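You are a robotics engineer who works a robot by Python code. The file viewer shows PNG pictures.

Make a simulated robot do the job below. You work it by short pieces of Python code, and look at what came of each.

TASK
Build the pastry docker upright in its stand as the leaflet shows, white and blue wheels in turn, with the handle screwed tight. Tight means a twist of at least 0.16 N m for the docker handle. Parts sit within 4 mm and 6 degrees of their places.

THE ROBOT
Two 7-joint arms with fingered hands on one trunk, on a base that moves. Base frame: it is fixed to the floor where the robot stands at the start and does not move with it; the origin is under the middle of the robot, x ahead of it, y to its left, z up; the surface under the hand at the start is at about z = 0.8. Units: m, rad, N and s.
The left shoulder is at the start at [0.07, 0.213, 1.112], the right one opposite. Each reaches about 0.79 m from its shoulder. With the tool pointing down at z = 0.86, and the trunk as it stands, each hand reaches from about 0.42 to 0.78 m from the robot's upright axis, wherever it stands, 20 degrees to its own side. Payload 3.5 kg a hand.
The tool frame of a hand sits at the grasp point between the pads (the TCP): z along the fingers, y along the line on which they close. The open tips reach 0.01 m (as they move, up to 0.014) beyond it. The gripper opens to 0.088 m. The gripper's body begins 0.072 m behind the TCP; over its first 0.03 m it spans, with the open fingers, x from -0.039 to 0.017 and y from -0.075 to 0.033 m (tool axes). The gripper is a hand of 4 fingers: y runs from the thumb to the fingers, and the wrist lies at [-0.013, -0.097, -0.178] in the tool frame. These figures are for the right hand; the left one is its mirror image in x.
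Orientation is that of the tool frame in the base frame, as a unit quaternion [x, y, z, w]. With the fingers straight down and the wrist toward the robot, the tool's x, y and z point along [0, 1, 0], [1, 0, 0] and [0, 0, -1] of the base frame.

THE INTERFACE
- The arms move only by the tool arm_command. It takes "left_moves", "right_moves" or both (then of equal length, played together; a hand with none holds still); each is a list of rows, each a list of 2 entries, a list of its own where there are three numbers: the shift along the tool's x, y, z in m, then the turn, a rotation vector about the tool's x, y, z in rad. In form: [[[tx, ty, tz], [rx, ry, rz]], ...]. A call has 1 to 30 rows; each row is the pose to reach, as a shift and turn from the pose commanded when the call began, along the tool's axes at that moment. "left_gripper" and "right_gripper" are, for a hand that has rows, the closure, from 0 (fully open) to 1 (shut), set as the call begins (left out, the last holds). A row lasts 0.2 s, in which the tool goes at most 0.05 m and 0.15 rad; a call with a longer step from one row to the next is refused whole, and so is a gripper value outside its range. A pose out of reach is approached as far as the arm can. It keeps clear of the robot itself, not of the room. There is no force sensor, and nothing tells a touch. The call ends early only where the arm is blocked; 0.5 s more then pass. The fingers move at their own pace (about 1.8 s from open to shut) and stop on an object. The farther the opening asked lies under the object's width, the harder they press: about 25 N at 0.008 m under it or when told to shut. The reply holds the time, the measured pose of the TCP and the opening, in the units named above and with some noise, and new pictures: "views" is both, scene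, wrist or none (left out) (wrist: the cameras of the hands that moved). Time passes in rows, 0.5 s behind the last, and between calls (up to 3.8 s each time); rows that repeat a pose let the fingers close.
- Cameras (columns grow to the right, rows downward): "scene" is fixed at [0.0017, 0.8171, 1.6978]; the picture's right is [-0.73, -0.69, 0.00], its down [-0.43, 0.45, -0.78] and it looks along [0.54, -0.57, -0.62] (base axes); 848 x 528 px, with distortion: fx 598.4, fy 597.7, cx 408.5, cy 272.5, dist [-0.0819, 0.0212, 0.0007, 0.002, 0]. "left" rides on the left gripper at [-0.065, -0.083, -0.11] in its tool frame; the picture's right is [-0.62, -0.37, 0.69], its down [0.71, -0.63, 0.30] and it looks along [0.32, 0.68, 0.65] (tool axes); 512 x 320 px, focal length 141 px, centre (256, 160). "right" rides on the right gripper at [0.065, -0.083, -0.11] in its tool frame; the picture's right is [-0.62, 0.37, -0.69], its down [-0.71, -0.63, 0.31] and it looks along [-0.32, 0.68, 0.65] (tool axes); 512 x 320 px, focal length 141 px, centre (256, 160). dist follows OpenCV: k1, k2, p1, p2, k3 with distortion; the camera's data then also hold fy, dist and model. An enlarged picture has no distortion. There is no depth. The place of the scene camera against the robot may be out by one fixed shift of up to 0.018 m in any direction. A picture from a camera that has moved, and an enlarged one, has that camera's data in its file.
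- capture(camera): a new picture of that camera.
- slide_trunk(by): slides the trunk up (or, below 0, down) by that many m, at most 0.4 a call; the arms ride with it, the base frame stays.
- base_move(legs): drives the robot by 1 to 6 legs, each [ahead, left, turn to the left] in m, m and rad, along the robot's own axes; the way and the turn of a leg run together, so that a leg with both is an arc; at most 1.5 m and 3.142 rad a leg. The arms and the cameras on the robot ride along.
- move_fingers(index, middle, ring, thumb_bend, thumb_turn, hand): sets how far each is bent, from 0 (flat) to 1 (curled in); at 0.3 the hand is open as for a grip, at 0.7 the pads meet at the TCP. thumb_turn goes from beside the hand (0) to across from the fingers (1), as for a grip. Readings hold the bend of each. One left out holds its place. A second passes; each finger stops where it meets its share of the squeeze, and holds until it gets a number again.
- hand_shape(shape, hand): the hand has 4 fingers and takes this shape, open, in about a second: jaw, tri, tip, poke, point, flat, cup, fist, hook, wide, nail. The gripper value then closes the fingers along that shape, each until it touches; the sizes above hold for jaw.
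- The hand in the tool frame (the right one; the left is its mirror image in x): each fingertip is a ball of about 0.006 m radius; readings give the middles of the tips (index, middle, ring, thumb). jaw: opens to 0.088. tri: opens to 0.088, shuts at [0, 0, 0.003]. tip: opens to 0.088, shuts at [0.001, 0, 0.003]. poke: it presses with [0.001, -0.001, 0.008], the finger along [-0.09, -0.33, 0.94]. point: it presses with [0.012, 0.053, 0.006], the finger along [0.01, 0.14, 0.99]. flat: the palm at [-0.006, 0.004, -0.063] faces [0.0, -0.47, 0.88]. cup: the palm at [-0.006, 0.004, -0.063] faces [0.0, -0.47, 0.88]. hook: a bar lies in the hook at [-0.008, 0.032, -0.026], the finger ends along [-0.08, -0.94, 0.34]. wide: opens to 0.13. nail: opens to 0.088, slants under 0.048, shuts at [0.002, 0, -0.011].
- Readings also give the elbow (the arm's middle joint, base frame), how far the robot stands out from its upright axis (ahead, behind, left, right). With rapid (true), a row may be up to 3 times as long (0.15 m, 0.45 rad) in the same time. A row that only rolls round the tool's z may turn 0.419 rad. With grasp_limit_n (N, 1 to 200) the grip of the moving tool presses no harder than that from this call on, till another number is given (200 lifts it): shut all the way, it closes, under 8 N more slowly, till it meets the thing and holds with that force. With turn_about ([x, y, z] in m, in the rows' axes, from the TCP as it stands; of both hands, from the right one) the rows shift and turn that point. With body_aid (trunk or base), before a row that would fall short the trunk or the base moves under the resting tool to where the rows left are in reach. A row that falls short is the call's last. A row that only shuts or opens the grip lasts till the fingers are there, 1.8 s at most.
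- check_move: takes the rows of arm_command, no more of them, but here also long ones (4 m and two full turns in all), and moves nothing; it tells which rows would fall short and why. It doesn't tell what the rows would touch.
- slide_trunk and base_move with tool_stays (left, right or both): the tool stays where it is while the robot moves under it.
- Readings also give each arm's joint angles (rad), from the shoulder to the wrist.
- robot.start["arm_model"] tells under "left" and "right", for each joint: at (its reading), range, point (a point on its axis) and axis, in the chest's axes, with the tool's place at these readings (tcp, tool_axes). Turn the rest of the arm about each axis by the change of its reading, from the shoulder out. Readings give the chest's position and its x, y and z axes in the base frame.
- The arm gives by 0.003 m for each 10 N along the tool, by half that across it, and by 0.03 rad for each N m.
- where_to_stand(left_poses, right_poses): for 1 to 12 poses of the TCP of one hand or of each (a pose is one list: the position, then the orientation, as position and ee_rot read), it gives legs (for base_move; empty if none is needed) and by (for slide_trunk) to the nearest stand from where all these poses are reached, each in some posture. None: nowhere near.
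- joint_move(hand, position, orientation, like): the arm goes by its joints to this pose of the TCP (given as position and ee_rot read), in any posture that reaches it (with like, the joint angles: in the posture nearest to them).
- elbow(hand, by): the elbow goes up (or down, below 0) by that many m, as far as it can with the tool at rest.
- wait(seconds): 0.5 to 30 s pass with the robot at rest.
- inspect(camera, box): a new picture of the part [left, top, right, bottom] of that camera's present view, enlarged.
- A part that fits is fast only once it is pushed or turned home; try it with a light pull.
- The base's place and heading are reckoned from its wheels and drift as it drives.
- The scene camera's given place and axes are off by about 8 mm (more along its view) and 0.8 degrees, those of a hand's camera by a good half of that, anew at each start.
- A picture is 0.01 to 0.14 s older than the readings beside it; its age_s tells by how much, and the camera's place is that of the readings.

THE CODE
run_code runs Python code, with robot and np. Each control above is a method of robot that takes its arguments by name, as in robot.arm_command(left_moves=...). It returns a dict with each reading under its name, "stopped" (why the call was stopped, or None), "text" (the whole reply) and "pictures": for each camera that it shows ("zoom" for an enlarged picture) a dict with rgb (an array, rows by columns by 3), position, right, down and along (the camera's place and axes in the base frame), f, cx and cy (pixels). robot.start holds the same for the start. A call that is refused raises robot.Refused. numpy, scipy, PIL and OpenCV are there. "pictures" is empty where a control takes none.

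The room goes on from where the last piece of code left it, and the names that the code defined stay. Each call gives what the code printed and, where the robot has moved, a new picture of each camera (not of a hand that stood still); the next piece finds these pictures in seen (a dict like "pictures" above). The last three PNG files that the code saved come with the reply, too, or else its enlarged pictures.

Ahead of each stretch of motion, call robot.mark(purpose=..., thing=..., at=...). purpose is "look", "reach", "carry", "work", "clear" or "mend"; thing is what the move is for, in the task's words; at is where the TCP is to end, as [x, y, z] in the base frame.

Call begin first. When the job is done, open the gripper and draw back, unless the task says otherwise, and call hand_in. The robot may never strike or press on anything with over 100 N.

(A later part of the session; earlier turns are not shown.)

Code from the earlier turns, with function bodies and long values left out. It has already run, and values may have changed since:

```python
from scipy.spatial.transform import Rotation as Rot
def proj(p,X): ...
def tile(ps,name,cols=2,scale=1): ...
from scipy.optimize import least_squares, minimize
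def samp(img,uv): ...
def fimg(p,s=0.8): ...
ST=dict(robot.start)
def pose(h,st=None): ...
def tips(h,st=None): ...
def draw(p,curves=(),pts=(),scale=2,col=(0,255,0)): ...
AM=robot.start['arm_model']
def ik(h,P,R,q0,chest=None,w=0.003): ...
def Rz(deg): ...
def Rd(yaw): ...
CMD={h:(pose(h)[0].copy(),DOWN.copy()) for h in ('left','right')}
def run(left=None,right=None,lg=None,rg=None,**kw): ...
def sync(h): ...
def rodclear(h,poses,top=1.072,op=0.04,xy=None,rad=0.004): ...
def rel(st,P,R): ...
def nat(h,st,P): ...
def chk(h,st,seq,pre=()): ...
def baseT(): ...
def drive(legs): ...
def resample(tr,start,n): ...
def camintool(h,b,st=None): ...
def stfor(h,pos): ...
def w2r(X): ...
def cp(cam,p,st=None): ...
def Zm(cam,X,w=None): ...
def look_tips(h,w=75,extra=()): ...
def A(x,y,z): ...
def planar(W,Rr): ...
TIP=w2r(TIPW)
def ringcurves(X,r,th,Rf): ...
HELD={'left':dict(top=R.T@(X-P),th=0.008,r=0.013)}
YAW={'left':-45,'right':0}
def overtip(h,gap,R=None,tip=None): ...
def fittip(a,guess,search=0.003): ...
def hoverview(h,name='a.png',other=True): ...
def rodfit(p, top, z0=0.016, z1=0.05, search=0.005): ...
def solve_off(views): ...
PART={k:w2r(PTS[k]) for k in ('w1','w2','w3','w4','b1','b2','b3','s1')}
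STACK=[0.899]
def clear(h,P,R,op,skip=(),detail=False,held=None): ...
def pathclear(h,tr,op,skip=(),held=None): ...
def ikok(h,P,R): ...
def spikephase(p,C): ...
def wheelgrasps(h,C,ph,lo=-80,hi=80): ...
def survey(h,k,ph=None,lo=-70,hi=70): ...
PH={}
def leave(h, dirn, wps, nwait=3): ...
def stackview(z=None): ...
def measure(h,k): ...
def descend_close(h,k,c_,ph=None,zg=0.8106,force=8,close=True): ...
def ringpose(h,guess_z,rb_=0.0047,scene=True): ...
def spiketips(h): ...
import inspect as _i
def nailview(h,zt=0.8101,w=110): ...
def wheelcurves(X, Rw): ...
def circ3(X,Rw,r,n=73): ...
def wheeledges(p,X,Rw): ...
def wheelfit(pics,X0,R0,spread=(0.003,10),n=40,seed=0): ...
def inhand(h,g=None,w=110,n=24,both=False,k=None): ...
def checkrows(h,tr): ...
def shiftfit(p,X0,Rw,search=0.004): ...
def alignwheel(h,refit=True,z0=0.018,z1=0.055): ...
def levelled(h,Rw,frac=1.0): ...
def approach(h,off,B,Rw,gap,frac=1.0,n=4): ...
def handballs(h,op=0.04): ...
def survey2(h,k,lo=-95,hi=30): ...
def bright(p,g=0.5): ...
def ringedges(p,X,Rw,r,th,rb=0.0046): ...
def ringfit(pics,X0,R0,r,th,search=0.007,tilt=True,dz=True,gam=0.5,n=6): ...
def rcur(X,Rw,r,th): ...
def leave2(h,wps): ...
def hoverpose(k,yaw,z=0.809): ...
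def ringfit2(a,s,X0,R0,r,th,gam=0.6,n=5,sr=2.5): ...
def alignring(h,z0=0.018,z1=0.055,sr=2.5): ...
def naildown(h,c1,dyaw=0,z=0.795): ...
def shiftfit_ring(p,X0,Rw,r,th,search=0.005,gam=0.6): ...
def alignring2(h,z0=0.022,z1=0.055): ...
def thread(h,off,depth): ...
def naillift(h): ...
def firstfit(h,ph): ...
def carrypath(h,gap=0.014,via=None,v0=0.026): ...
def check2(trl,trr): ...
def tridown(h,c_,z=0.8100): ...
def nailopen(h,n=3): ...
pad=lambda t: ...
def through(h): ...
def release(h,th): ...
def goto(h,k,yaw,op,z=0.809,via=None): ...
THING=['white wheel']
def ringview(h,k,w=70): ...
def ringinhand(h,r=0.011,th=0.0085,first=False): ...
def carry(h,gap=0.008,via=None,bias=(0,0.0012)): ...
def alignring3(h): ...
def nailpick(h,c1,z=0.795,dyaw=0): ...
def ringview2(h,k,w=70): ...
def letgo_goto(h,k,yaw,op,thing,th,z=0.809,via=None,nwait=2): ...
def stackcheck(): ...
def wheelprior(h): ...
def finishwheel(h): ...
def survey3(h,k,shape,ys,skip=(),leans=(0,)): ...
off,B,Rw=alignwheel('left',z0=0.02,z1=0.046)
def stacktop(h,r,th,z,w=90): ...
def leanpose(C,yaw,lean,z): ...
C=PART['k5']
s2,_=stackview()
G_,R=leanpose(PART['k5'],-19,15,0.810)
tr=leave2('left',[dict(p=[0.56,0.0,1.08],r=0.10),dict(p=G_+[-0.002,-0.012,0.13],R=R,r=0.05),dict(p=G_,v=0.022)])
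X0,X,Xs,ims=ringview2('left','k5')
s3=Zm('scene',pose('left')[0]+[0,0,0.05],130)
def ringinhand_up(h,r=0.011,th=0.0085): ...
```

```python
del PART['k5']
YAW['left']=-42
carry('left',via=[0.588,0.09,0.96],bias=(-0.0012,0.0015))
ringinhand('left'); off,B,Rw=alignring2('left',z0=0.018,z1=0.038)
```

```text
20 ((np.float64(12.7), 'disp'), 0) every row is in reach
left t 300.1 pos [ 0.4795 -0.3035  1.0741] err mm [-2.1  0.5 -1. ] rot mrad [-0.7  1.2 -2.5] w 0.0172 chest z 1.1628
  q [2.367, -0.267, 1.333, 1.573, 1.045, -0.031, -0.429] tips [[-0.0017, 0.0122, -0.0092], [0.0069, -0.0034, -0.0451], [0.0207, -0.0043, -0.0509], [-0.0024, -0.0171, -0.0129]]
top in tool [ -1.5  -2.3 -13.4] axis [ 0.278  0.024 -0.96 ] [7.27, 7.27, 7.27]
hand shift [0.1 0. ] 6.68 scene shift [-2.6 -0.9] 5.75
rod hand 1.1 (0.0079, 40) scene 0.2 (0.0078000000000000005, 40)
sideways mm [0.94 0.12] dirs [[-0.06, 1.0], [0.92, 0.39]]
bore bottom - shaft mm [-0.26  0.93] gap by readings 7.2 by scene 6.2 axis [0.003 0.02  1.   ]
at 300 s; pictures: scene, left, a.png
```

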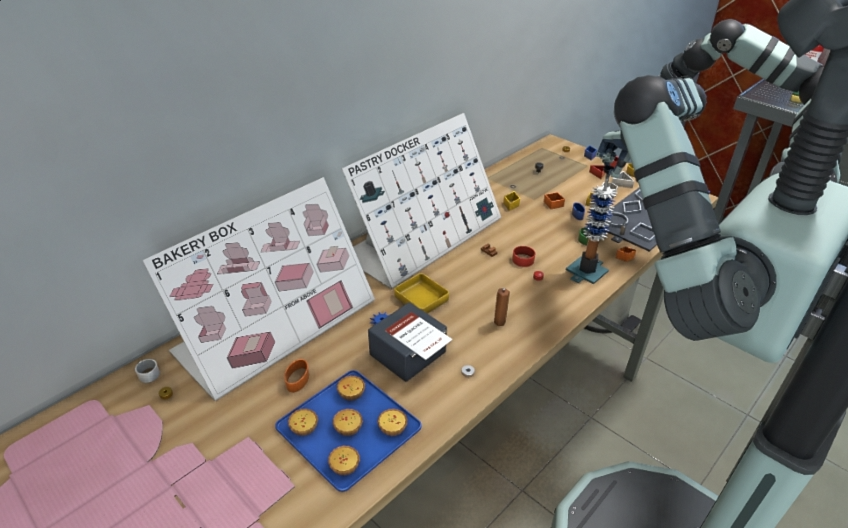

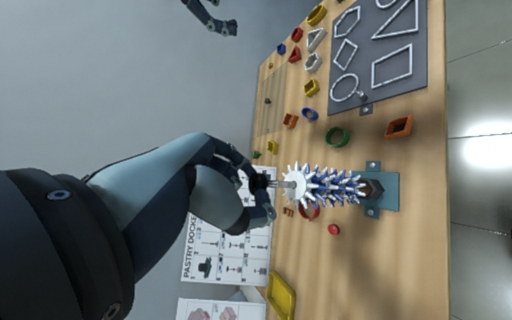

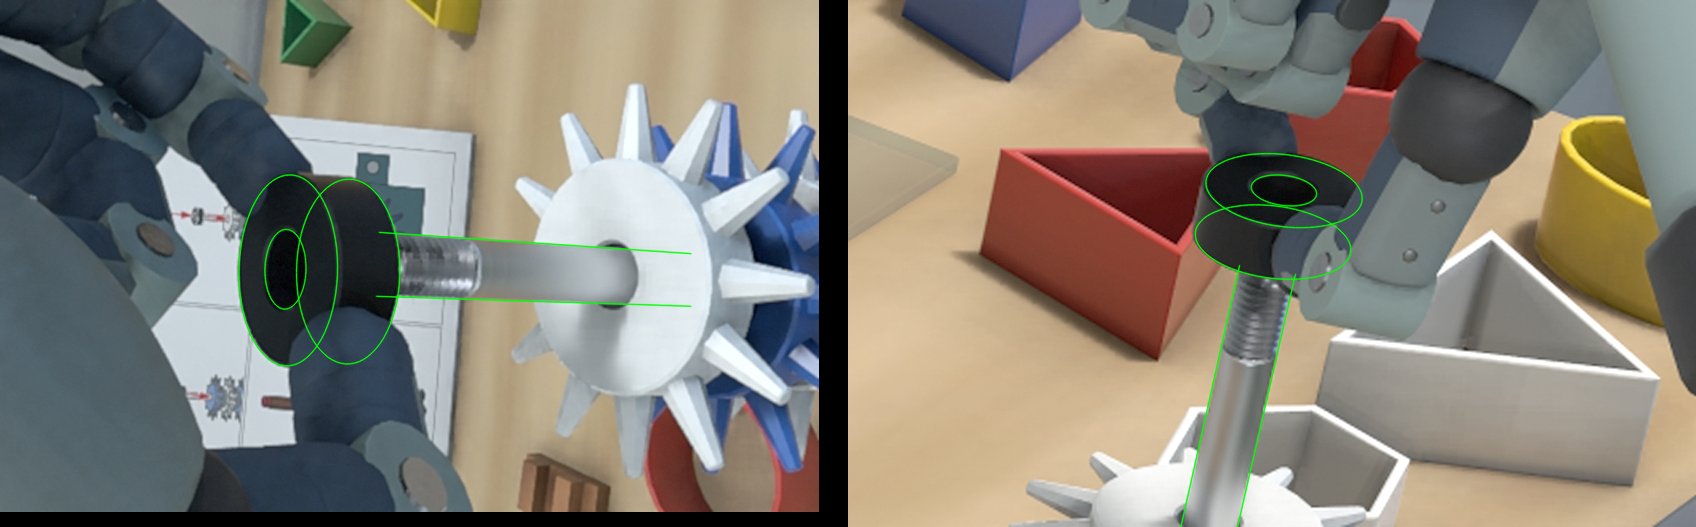

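```python
run(left=thread('left',off*0.9,0.017)); through('left')
sync('left'); G_,R=hoverpose('b4',-45.4,0.810)
tr=leave2('left',[dict(p=[0.64,0.02,1.09],R=Rd(-40),r=0.12),dict(p=G_+[0.006,-0.006,0.14],R=R,r=0.05),dict(p=G_,v=0.022)])
print([(float(c[0]),c[1]) for c in (clear('left',p,R_,0.051,('b4',)) for p,R_ in tr[3:])], checkrows('left',tr+[(G_-[0,0,0.015],R)]))
```

```text
left t 301.7 pos [ 0.4799 -0.3044  1.0572] err mm [-1.9  0.4 -0.9] rot mrad [-0.7  1.2 -2.5] w 0.0172 chest z 1.1605
  q [2.302, -0.272, 1.354, 1.573, 1.084, 0.03, -0.442] tips [[-0.0017, 0.0122, -0.0092], [0.0069, -0.0034, -0.0451], [0.0207, -0.0043, -0.0509], [-0.0024, -0.0171, -0.0129]]
[(58.0, 'rod'), (92.2, 'rod'), (128.0, 'stack'), (162.4, 'stack'), (199.7, 'stack'), (201.0, 'handle'), (198.1, 'handle'), (197.3, 'handle'), (199.2, 'handle'), (170.1, 'disp'), (139.2, 'disp'), (112.8, 'disp'), (86.5, 'disp'), (61.0, 'disp'), (39.9, 'disp'), (22.5, 'disp'), (13.5, 'disp'), (10.9, 'disp'), (8.1, 'disp'), (7.8, 'disp')] every row is in reach
left fingertips at the last pose, as now bent (base frame): [[0.723, 0.153, 0.805], [0.718, 0.171, 0.84], [0.726, 0.182, 0.846], [0.702, 0.175, 0.807]]
at 302 s; pictures: scene, left, a.png
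```

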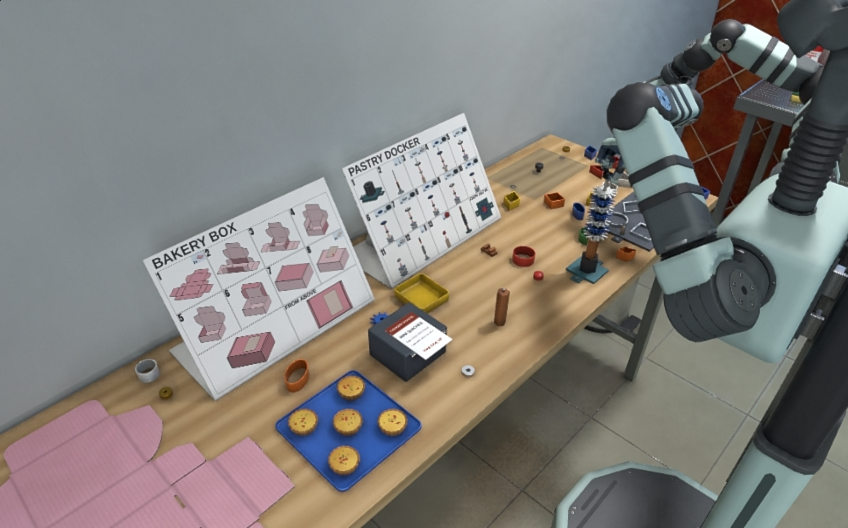

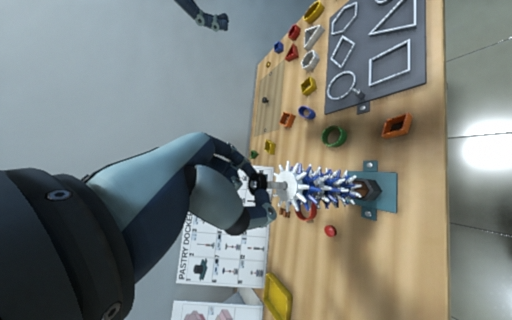

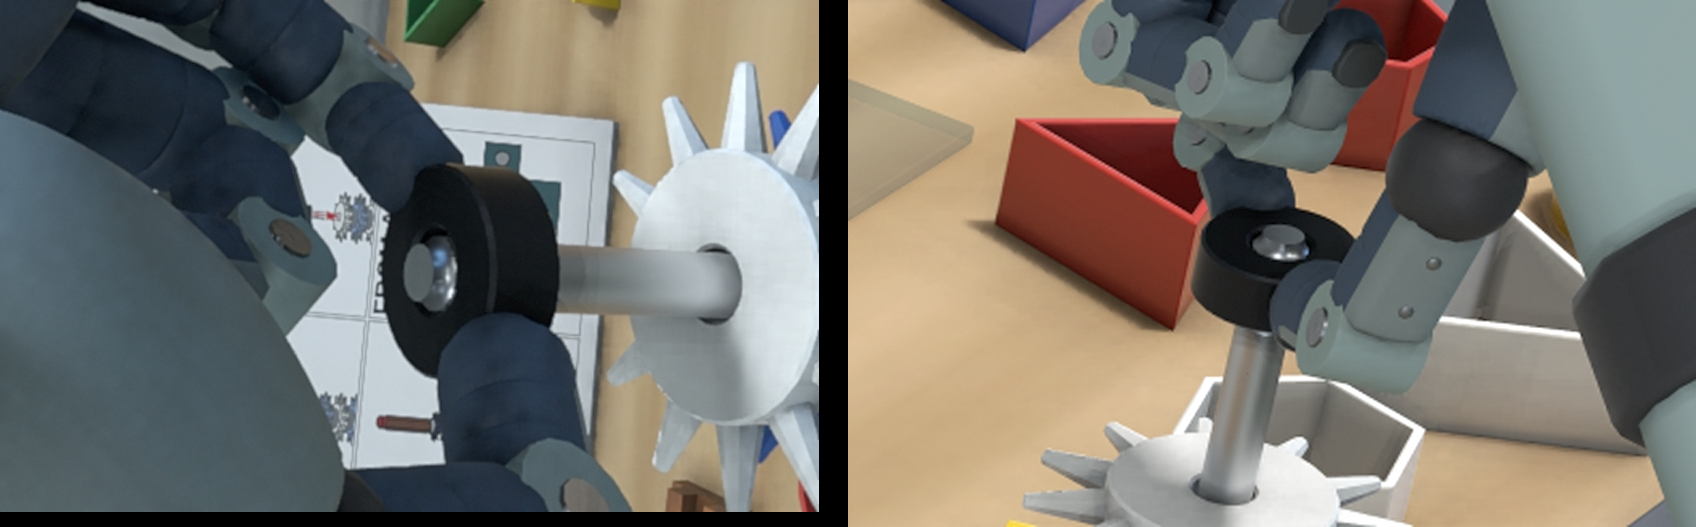

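```python
STACK[0]+=0.0085; THING[0]='blue wheel'
G_=G_+[0.002,0,0.001]
tr=leave2('left',[dict(p=[0.64,0.02,1.09],R=Rd(-40),r=0.12),dict(p=G_+[0.008,-0.006,0.14],R=R,r=0.05),dict(p=G_,v=0.02)])
robot.mark(purpose='reach',thing='blue wheel',at=G_.tolist())
run(left=[CMD['left']]*2+tr,lg=0.42,grasp_limit_n=200); del HELD['left']
c1,ph,ims=nailview('left'); s3=Zm('scene',pose('left')[0]+[-0.03,0.02,0.07],130); tile([ims[0],s3,stackview()[0]],'a.png')
```

```text
left t 309.1 pos [0.7167 0.1656 0.8123] err mm [1.8 0.9 1.3] rot mrad [-3.4  2.9 -3.3] w 0.0502 chest z 1.1625
  q [1.429, 0.443, 0.929, 0.452, 0.309, -0.782, -1.662] tips [[0.0006, 0.0309, -0.0088], [0.0076, -0.0039, -0.0399], [0.0213, -0.0058, -0.0469], [0.0004, -0.0331, -0.0089]]
wheel centre - middle of tips (tool mm) [-2.3 -0.7 11.1] score 2.5 gap - pinch line deg -1.1 tips z [0.8211 0.8212]
at 309 s; pictures: scene, left, a.png
```

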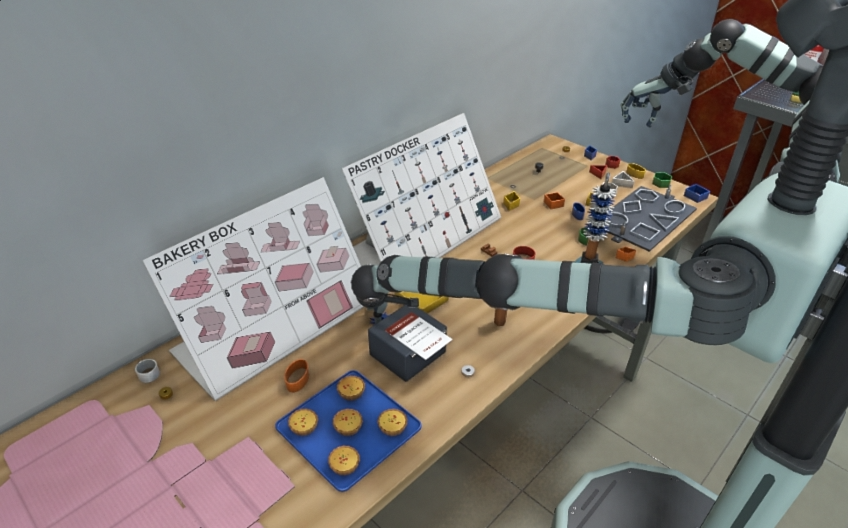

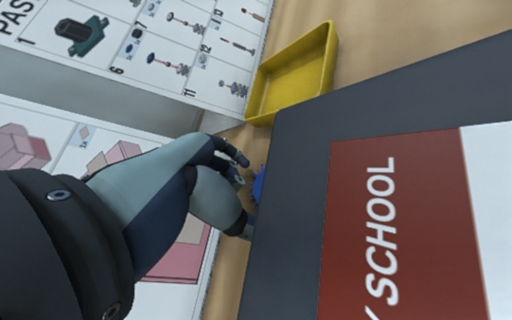

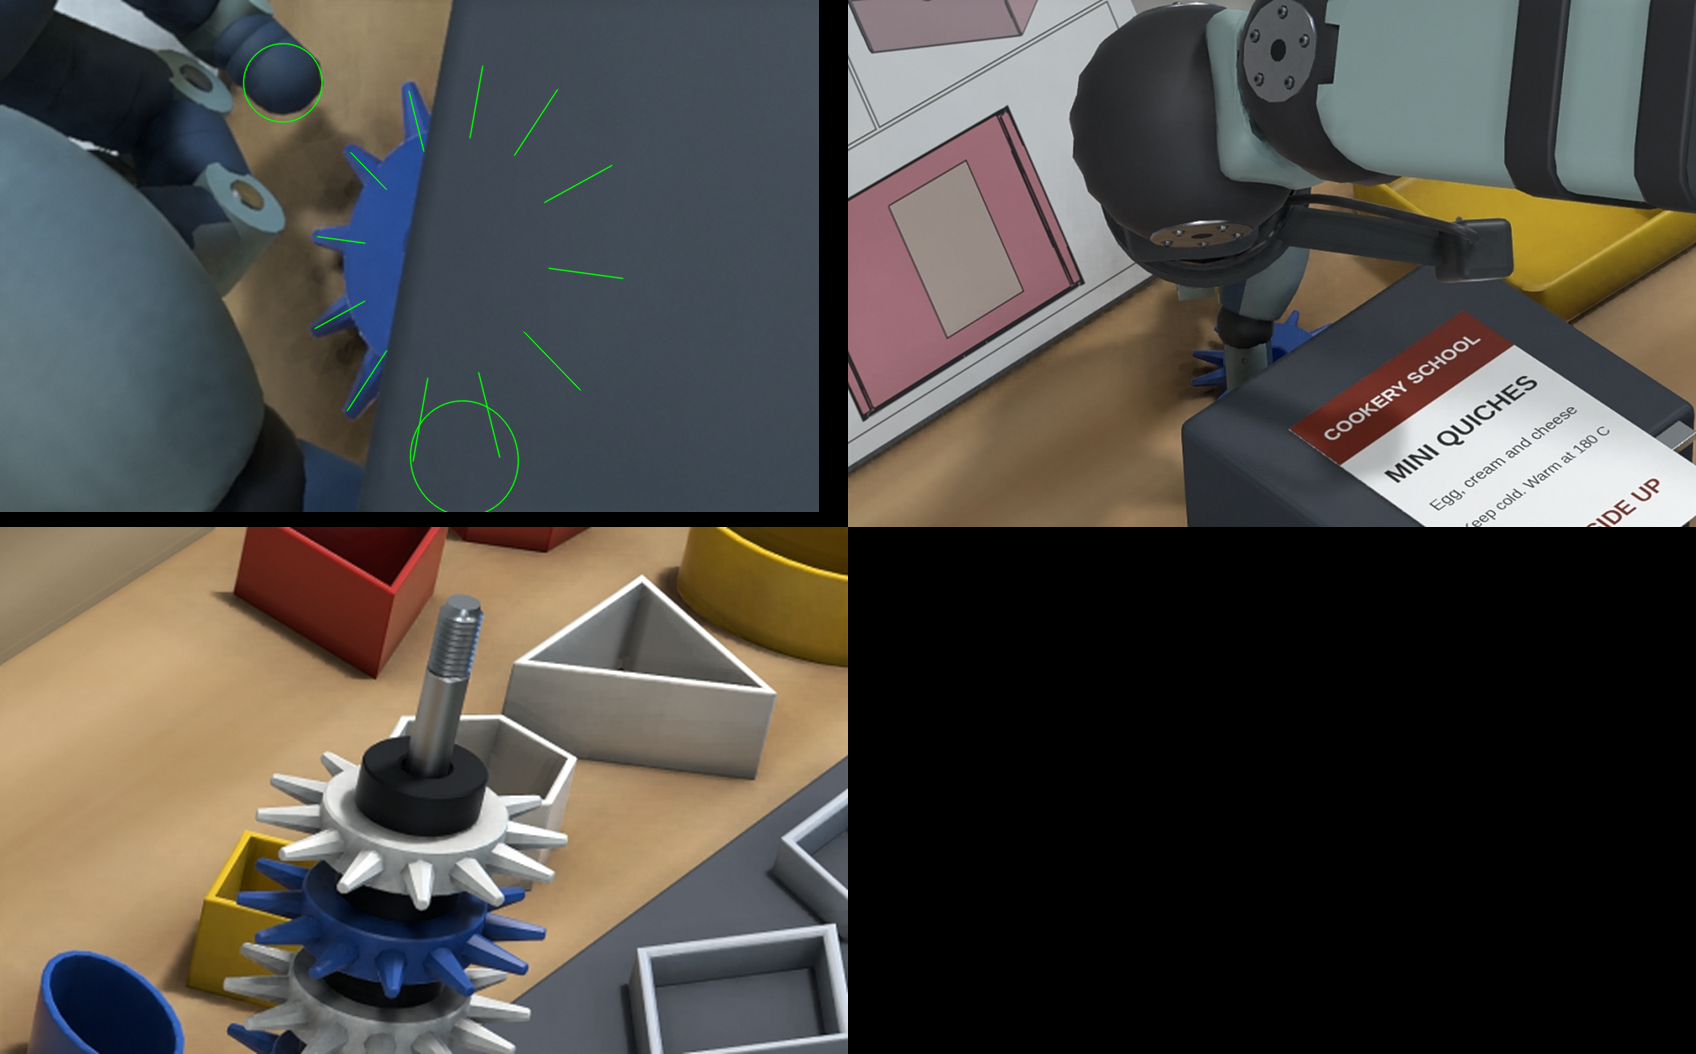

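```python
P,R=pose('left'); T=tips('left'); M=(T[0]+T[3])/2
a=Zm('left',[M[0],M[1],0.8101],110); img=fimg(a,1.0)
def scw(v,z=0.8103):
    I,O,Wt=wheeledges(a,np.array([c1[0]+v[0]*1e-3,c1[1]+v[1]*1e-3,z]),Rz(ph+v[2]*2)); uI=proj(a,I); uO=proj(a,O)
    vis=np.maximum(uI[:,0],uO[:,0])*1.6<450-(95/512)*uI[:,1]*1.6-6
    return -(Wt*vis*np.sqrt(np.linalg.norm(samp(img,uI)-samp(img,uO),axis=-1))).sum()/(Wt*vis).sum()
for z in (0.8083,0.8093,0.8103,0.8113,0.8123):
    g=np.arange(-3,3.1,0.75); v=np.array(min((scw((x,y,t),z),x,y,t) for x in g for y in g for t in (-1,0,1))[1:])
    s=minimize(scw,v,args=(z,),method='Nelder-Mead',options=dict(initial_simplex=np.vstack([v,v+0.4*np.eye(3)]))); cc=np.array([c1[0]+s.x[0]*1e-3,c1[1]+s.x[1]*1e-3,z])
    print(z,round(-s.fun,2),cc,'phase',round(ph+2*s.x[2],1),'tool',np.round(R.T@(cc-M)*1e3,1))
    if z==0.8103: cb=cc; pb=ph+2*s.x[2]
print(PART['b4'],PH['b4'],np.degrees(np.arctan2(*(T[0]-T[3])[[1,0]])))
tile([draw(a,wheelcurves(cb,Rz(pb)),[],1.6)],'a.png',1)
```

```text
0.8083 5.84 [0.7157 0.1649 0.8083] phase 28.8 tool [-1.7  0.9 12.9]
0.8093 5.97 [0.7147 0.165  0.8093] phase 29.0 tool [-2.3  0.1 11.9]
0.8103 6.14 [0.7138 0.165  0.8103] phase 29.5 tool [-3.  -0.5 10.9]
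0.8113 6.31 [0.7128 0.1652 0.8113] phase 29.5 tool [-3.6 -1.3  9.9]
0.8123 6.41 [0.7118 0.1652 0.8123] phase 29.7 tool [-4.2 -2.1  8.9]
[0.7129 0.1647 0.8101] 29.629447271534005 -45.4100221915029
at 309 s; pictures: a.png
```

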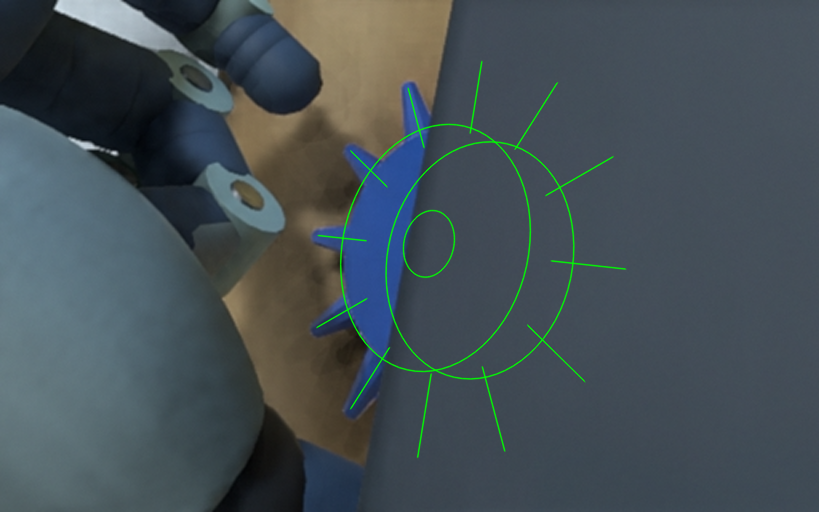

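```python
c1=np.array([0.7133,0.165,0.8101]); ph=29.5
nailpick('left',c1)
a,X,Rw=firstfit('left',ph)
tile([draw(a,wheelcurves(X,Rw),[],1.6),Zm('scene',X,90)],'a.png')
```

```text
left t 310.1 pos [0.7156 0.1617 0.7971] err mm [ 3.7 -1.2  2.1] rot mrad [-2.6  1.1  1.2] w 0.0501 chest z 1.1626
  q [1.386, 0.421, 0.925, 0.403, 0.274, -0.789, -1.649] tips [[-0.0002, 0.0313, -0.0088], [0.0076, -0.0039, -0.0399], [0.0213, -0.0058, -0.0469], [0.0, -0.033, -0.0098]]
left t 311.6 pos [0.7158 0.161  0.7968] err mm [ 3.9 -1.9  1.8] rot mrad [-2.6  1.1 -0.7] w 0.0356 chest z 1.1627
  q [1.384, 0.421, 0.929, 0.405, 0.272, -0.789, -1.649] tips [[-0.0006, 0.0218, -0.0108], [0.0076, -0.0039, -0.0399], [0.0213, -0.0058, -0.0469], [-0.0003, -0.027, -0.0112]]
tips z [0.8076 0.808 ]
left t 313.3 pos [0.7116 0.1629 0.8345] err mm [-0.3 -0.  -0.5] rot mrad [-3.4  2.9  1.2] w 0.0273 chest z 1.1626
  q [1.534, 0.527, 0.932, 0.654, 0.361, -0.696, -1.667] tips [[-0.0023, 0.0167, -0.0079], [0.0076, -0.0039, -0.0399], [0.0213, -0.0058, -0.0469], [-0.0006, -0.0279, -0.0096]]
left top in tool mm [ -1.6  -5.6 -10. ] axis [ 0.068 -0.037 -0.997] score [np.float64(7.64), np.float64(7.64), np.float64(7.64)]
at 313 s; pictures: scene, left, a.png
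```

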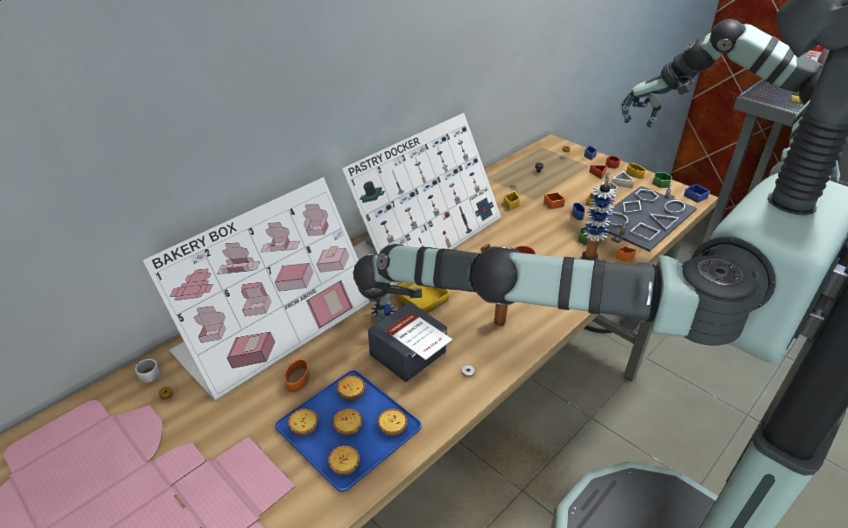

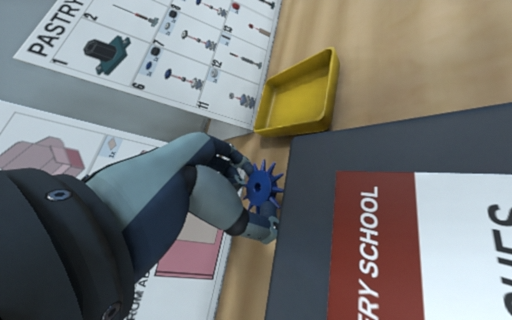

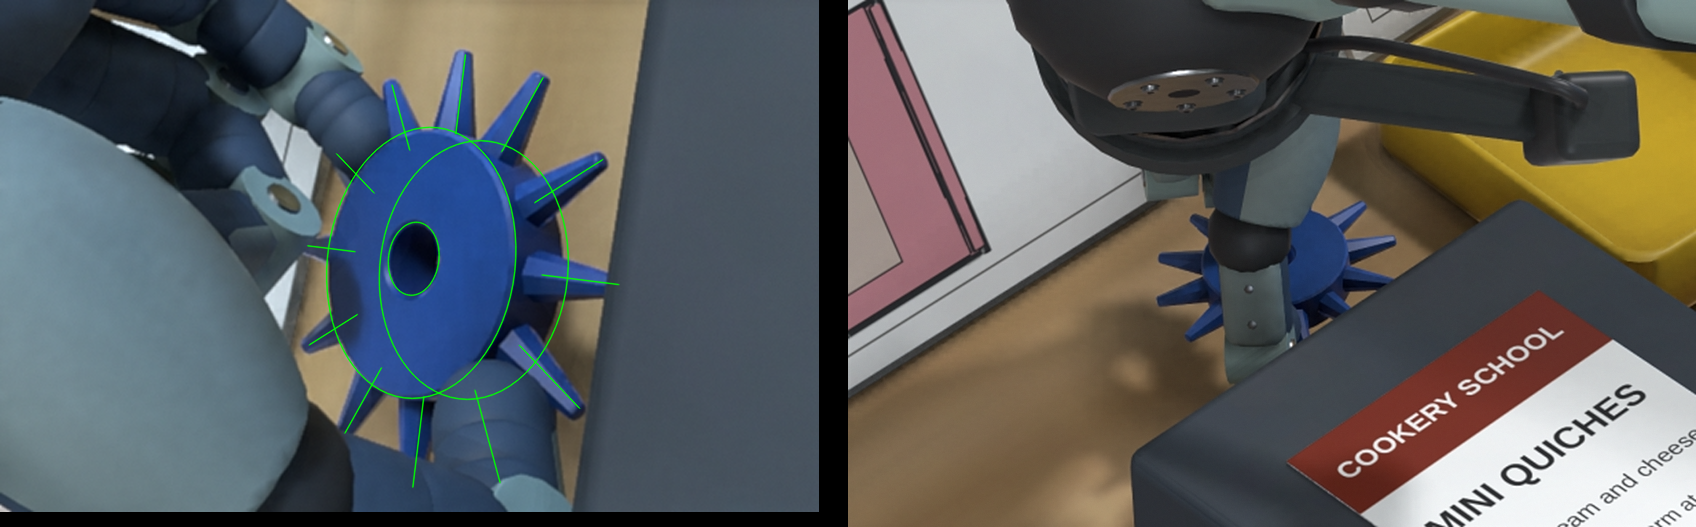

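```python
del PART['b4']
wheelprior('left'); HELD['left']['top'][1]=-0.007; YAW['left']=-42
carry('left',gap=0.010,via=[0.712,0.158,0.975],bias=(-0.0010,0.0015))
off,B,Rw=alignwheel('left',z0=0.008,z1=0.030)
tile([stacktop('left',0.011,0.0085,STACK[0]+0.001)],'b.png',1)
```

```text
23 ((np.float64(15.2), 'disp'), 0) every row is in reach
left t 318.9 pos [ 0.4826 -0.3095  1.0822] err mm [ 0.3 -0.3 -0.6] rot mrad [5.7 3.8 1. ] w 0.0286 chest z 1.1624
  q [2.229, -0.155, 1.424, 1.484, 1.026, -0.127, -0.501] tips [[-0.0026, 0.0129, -0.0063], [0.0074, -0.0031, -0.0469], [0.021, -0.0054, -0.0526], [-0.0011, -0.0312, -0.0075]]
left top in tool mm [-1.5 -8.6 -7.8] axis [ 0.01  -0.042 -0.999] score [np.float64(8.5), np.float64(8.5), np.float64(8.5)]
scene shift [-0.3  1.7] 2.43
rod hand 3.05 (0.0082, 40) scene 0.3 (0.0078000000000000005, 40)
sideways mm [-0.87 -0.97] dirs [[-0.03, 1.0], [0.92, 0.39]]
bore bottom - shaft mm [-0.67 -0.88] gap 9.4 axis [-0.015  0.004  1.   ]
stack top seen shifted [-3.6 -1.1] 7.72
at 319 s; pictures: scene, left, a.png, b.png
```

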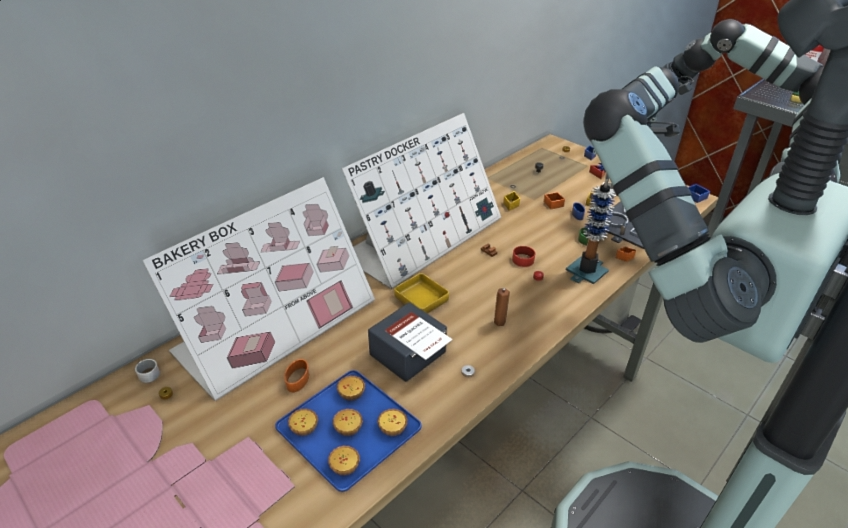

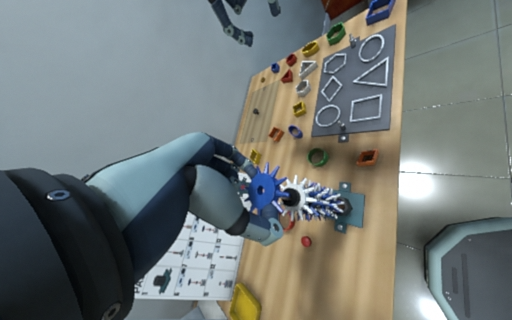

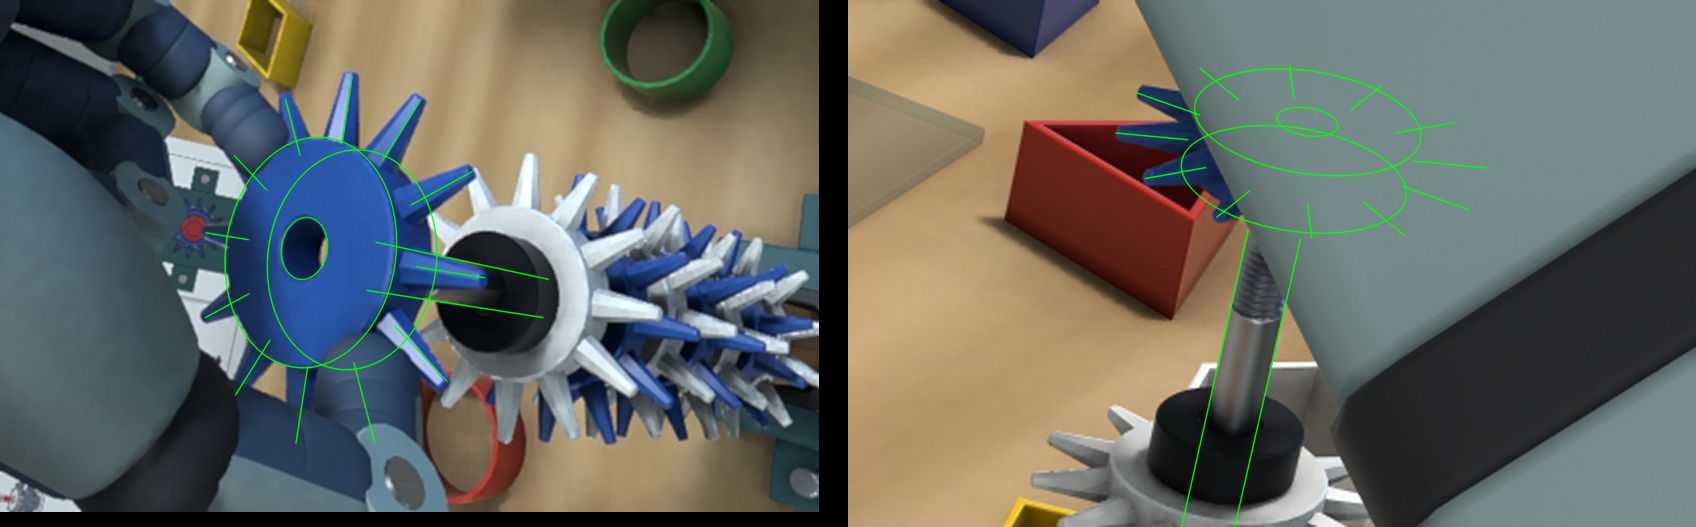

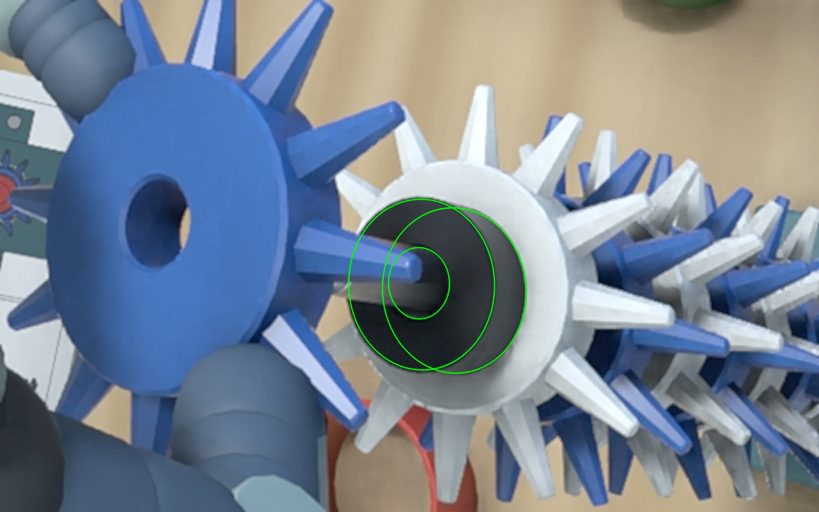

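```python
run(left=approach('left',off*0.9,B,Rw,0.0005,frac=0.7))
off,B,Rw=alignwheel('left',z0=0.012,z1=0.030)
tile([stacktop('left',0.011,0.0085,STACK[0]+0.001)],'b.png',1)
```

```text
left t 319.8 pos [ 0.4832 -0.3114  1.0747] err mm [ 0.3 -2.9  0.9] rot mrad [ 3.4  6.5 -0.7] w 0.0286 chest z 1.1624
  q [2.211, -0.155, 1.412, 1.484, 1.018, -0.127, -0.503] tips [[-0.0026, 0.0129, -0.0063], [0.0074, -0.0031, -0.0469], [0.021, -0.0054, -0.0526], [-0.0011, -0.0312, -0.0075]]
left top in tool mm [-1.4 -8.5 -7.6] axis [ 0.013 -0.039 -0.999] score [np.float64(8.68), np.float64(8.68), np.float64(8.68)]
scene shift [-2.3 -0. ] 2.33
rod hand 4.55 (0.008400000000000001, 40) scene 0.3 (0.0078000000000000005, 40)
sideways mm [-4.29  0.94] dirs [[-0.06, 1.0], [0.92, 0.39]]
bore bottom - shaft mm [ 2.77 -4.12] gap 1.7 axis [0.002 0.004 1.   ]
stack top seen shifted [-0.8 -1.2] 7.19
at 320 s; pictures: scene, left, a.png, b.png
```

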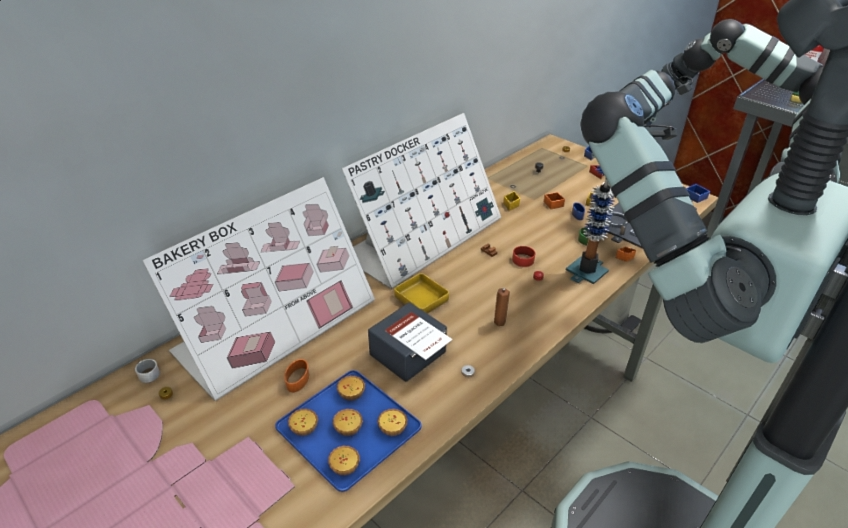

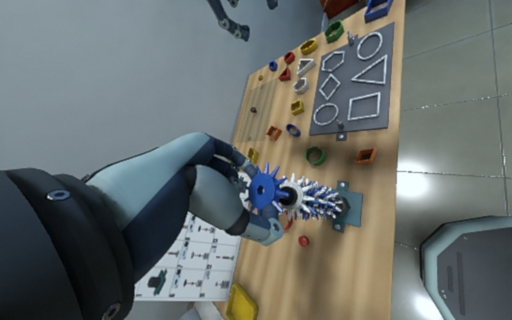

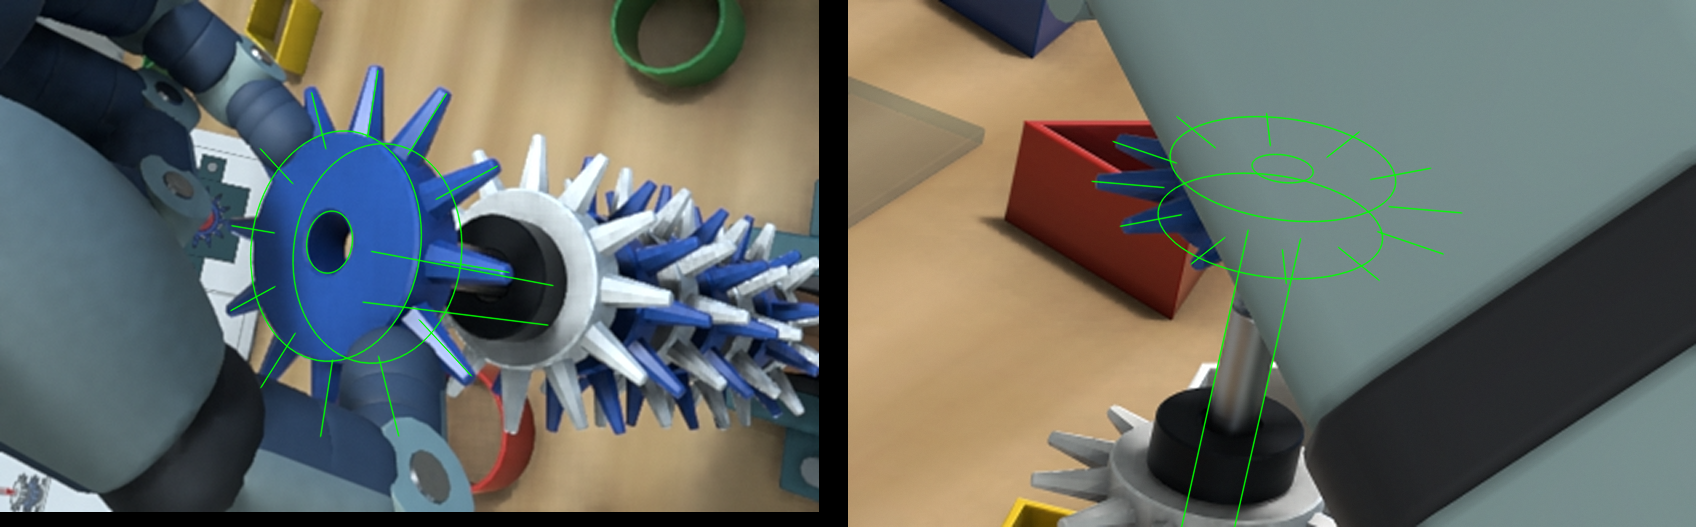

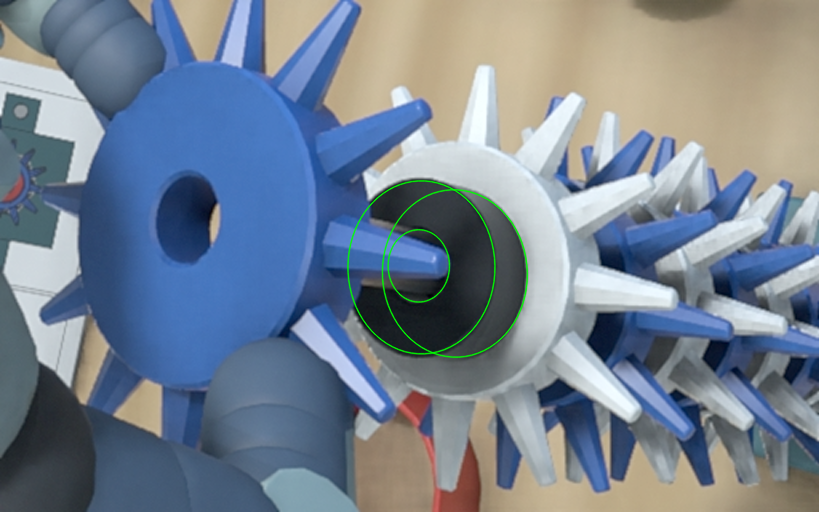

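```python
off=np.array([0.0009,0.0])
run(left=thread('left',off,0.0135)); through('left')
print(PART['s1']); survey3('left','s1','nail',(-75,-60,-45,-30,-15,0,15,30))
```

```text
left t 321.1 pos [ 0.4841 -0.3083  1.0605] err mm [2.1 0.2 0.2] rot mrad [ 3.4  6.5 -0.7] w 0.0286 chest z 1.1624
  q [2.19, -0.152, 1.396, 1.508, 1.002, -0.096, -0.492] tips [[-0.0026, 0.0129, -0.0063], [0.0074, -0.0031, -0.0469], [0.021, -0.0054, -0.0526], [-0.0011, -0.0312, -0.0075]]
[0.4809 0.1497 0.8082]
   left nail s1 yaw -75 -9.2 label ik 0.2
   left nail s1 yaw -60 -11.0 label ik 0.2
   left nail s1 yaw -45 -10.0 label ik 0.2
   left nail s1 yaw -30 -9.7 label ik 0.3
   left nail s1 yaw -15 -7.4 label ik 0.3
   left nail s1 yaw 0 -6.7 label ik 0.3
   left nail s1 yaw 15 -10.0 label ik 0.2
   left nail s1 yaw 30 -10.0 label ik 0.2
at 321 s; pictures: scene, left, a.png
```

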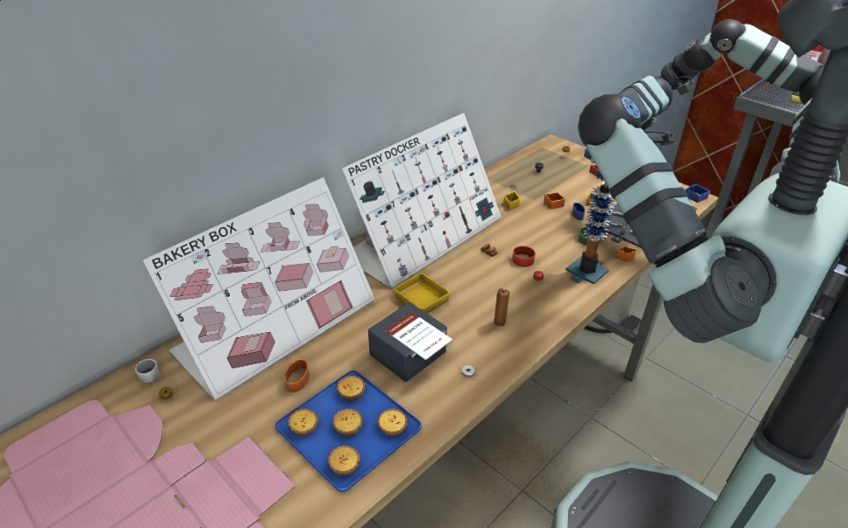

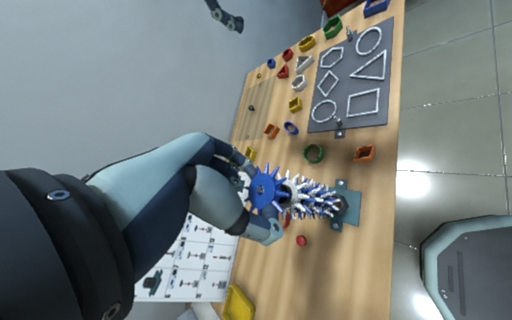

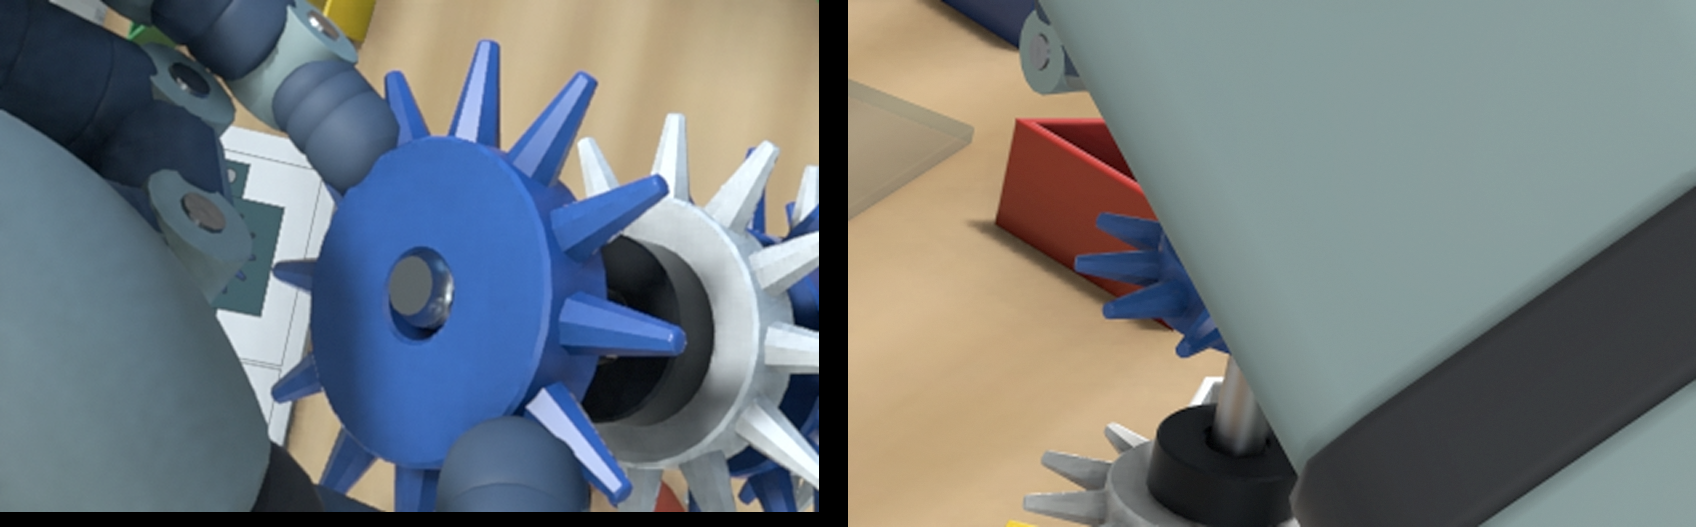

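```python
C=PART['s1']
for yaw in (-75,-60,-45,-30,-15,0):
    out=[]
    for lean in (10,15,20,25):
        G_,R=leanpose(C,yaw,lean,0.7955); d=-R[:,2]*[1,1,0]*1.3+[0,0,1]
        cl_=min(clear('left',G_+[0,0,min(dz,0.015)]+d*max(0,dz-0.015),R,0.038,('s1',)) for dz in (0,0.015,0.03,0.045,0.06,0.08))
        out.append((lean,float(cl_[0]),cl_[1],float(ikok('left',G_,R))))
    print(yaw,out)
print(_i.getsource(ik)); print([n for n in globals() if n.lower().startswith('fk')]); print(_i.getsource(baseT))
```

```text
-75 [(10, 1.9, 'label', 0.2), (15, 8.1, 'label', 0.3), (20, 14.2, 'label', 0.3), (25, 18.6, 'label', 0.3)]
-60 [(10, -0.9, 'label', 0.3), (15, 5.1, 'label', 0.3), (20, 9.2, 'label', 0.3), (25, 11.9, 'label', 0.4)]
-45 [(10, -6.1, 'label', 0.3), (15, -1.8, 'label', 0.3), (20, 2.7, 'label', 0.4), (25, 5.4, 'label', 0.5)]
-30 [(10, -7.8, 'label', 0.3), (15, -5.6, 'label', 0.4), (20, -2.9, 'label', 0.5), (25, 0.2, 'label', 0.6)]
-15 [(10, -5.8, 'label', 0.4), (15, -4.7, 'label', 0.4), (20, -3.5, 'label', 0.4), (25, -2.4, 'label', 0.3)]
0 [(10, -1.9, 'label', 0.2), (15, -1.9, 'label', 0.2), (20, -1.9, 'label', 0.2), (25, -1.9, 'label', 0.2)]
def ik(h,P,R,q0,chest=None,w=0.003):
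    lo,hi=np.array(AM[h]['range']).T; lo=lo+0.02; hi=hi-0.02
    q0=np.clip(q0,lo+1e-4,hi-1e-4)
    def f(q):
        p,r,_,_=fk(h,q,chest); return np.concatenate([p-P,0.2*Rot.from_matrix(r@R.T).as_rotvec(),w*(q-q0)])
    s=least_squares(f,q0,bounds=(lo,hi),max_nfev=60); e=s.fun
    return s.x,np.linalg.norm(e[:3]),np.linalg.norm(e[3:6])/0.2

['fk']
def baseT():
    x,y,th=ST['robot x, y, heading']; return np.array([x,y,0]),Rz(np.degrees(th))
at 321 s; pictures: none, as the robot has not moved
```

```python
release('left',0.010)
for yaw in (-90,-82):
    for lean in (15,18,20):
        G_,R=leanpose(C,yaw,lean,0.7955); d=-R[:,2]*[1,1,0]*1.3+[0,0,1]
        print(yaw,lean,min(clear('left',G_+[0,0,min(dz,0.015)]+d*max(0,dz-0.015),R,0.038,('s1',)) for dz in (0,0.015,0.03,0.045,0.06,0.08)),ikok('left',G_,R))
sync('left'); G_,R=leanpose(C,-80,19,0.810); d=-R[:,2]*[1,1,0]*1.3+[0,0,1]
tr=leave2('left',[dict(p=[0.45,0.03,1.08],R=Rd(-65),r=0.14),dict(p=G_+d*0.11,R=R,r=0.05),dict(p=G_,v=0.022)])
print([(float(c[0]),c[1]) for c in (clear('left',p,R_,0.038,('s1',)) for p,R_ in tr[3:])], checkrows('left',tr+[(G_-[0,0,0.015],R)]))
print(ST['left_elbow'],ST['left_joint angles'],AM['left']['range'])
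tile([stackview()[0],draw(Zm('left',TIP-[0,0,0.02],110),[],[],1.6)],'a.png')
```

```text
left t 322.2 pos [ 0.4794 -0.3056  1.0619] err mm [ 1.2 -0.5  1.4] rot mrad [ 4.1  4.7 -1.6] w 0.0565 chest z 1.1624
  q [2.192, -0.14, 1.401, 1.541, 1.005, -0.086, -0.476] tips [[0.0007, 0.0337, -0.0066], [0.0067, -0.004, -0.0403], [0.0212, -0.0061, -0.0467], [-0.0006, -0.0353, -0.0056]]
-90 15 (np.float64(11.4), 'label') 0.2
-90 18 (np.float64(14.9), 'label') 0.2
-90 20 (np.float64(17.2), 'label') 0.2
-82 15 (np.float64(9.6), 'label') 0.2
-82 18 (np.float64(13.2), 'label') 0.3
-82 20 (np.float64(15.7), 'label') 0.3
[(45.4, 'rod'), (70.0, 'rod'), (95.3, 'stack'), (128.5, 'stack'), (164.3, 'stack'), (194.2, 'handle'), (178.3, 'handle'), (162.6, 'handle'), (146.5, 'handle'), (128.8, 'handle'), (113.4, 'label'), (89.2, 'label'), (68.0, 'label'), (49.9, 'label'), (32.4, 'label'), (20.4, 'label'), (17.4, 'label'), (17.8, 'label')] every row is in reach
left fingertips at the last pose, as now bent (base frame): [[0.49, 0.117, 0.801], [0.479, 0.153, 0.835], [0.49, 0.158, 0.845], [0.478, 0.185, 0.802]]
[0.3569, 0.0139, 1.3256] [2.192, -0.14, 1.401, 1.541, 1.005, -0.086, -0.476] [[-1.15192, 2.96706], [-0.40143, 2.56563], [-2.56563, 2.56563], [0.03491, 2.51327], [-1.46608, 1.46608], [-2.00713, 2.00713], [-3.00197, 3.00197]]
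at 322 s; pictures: scene, left, a.png
```

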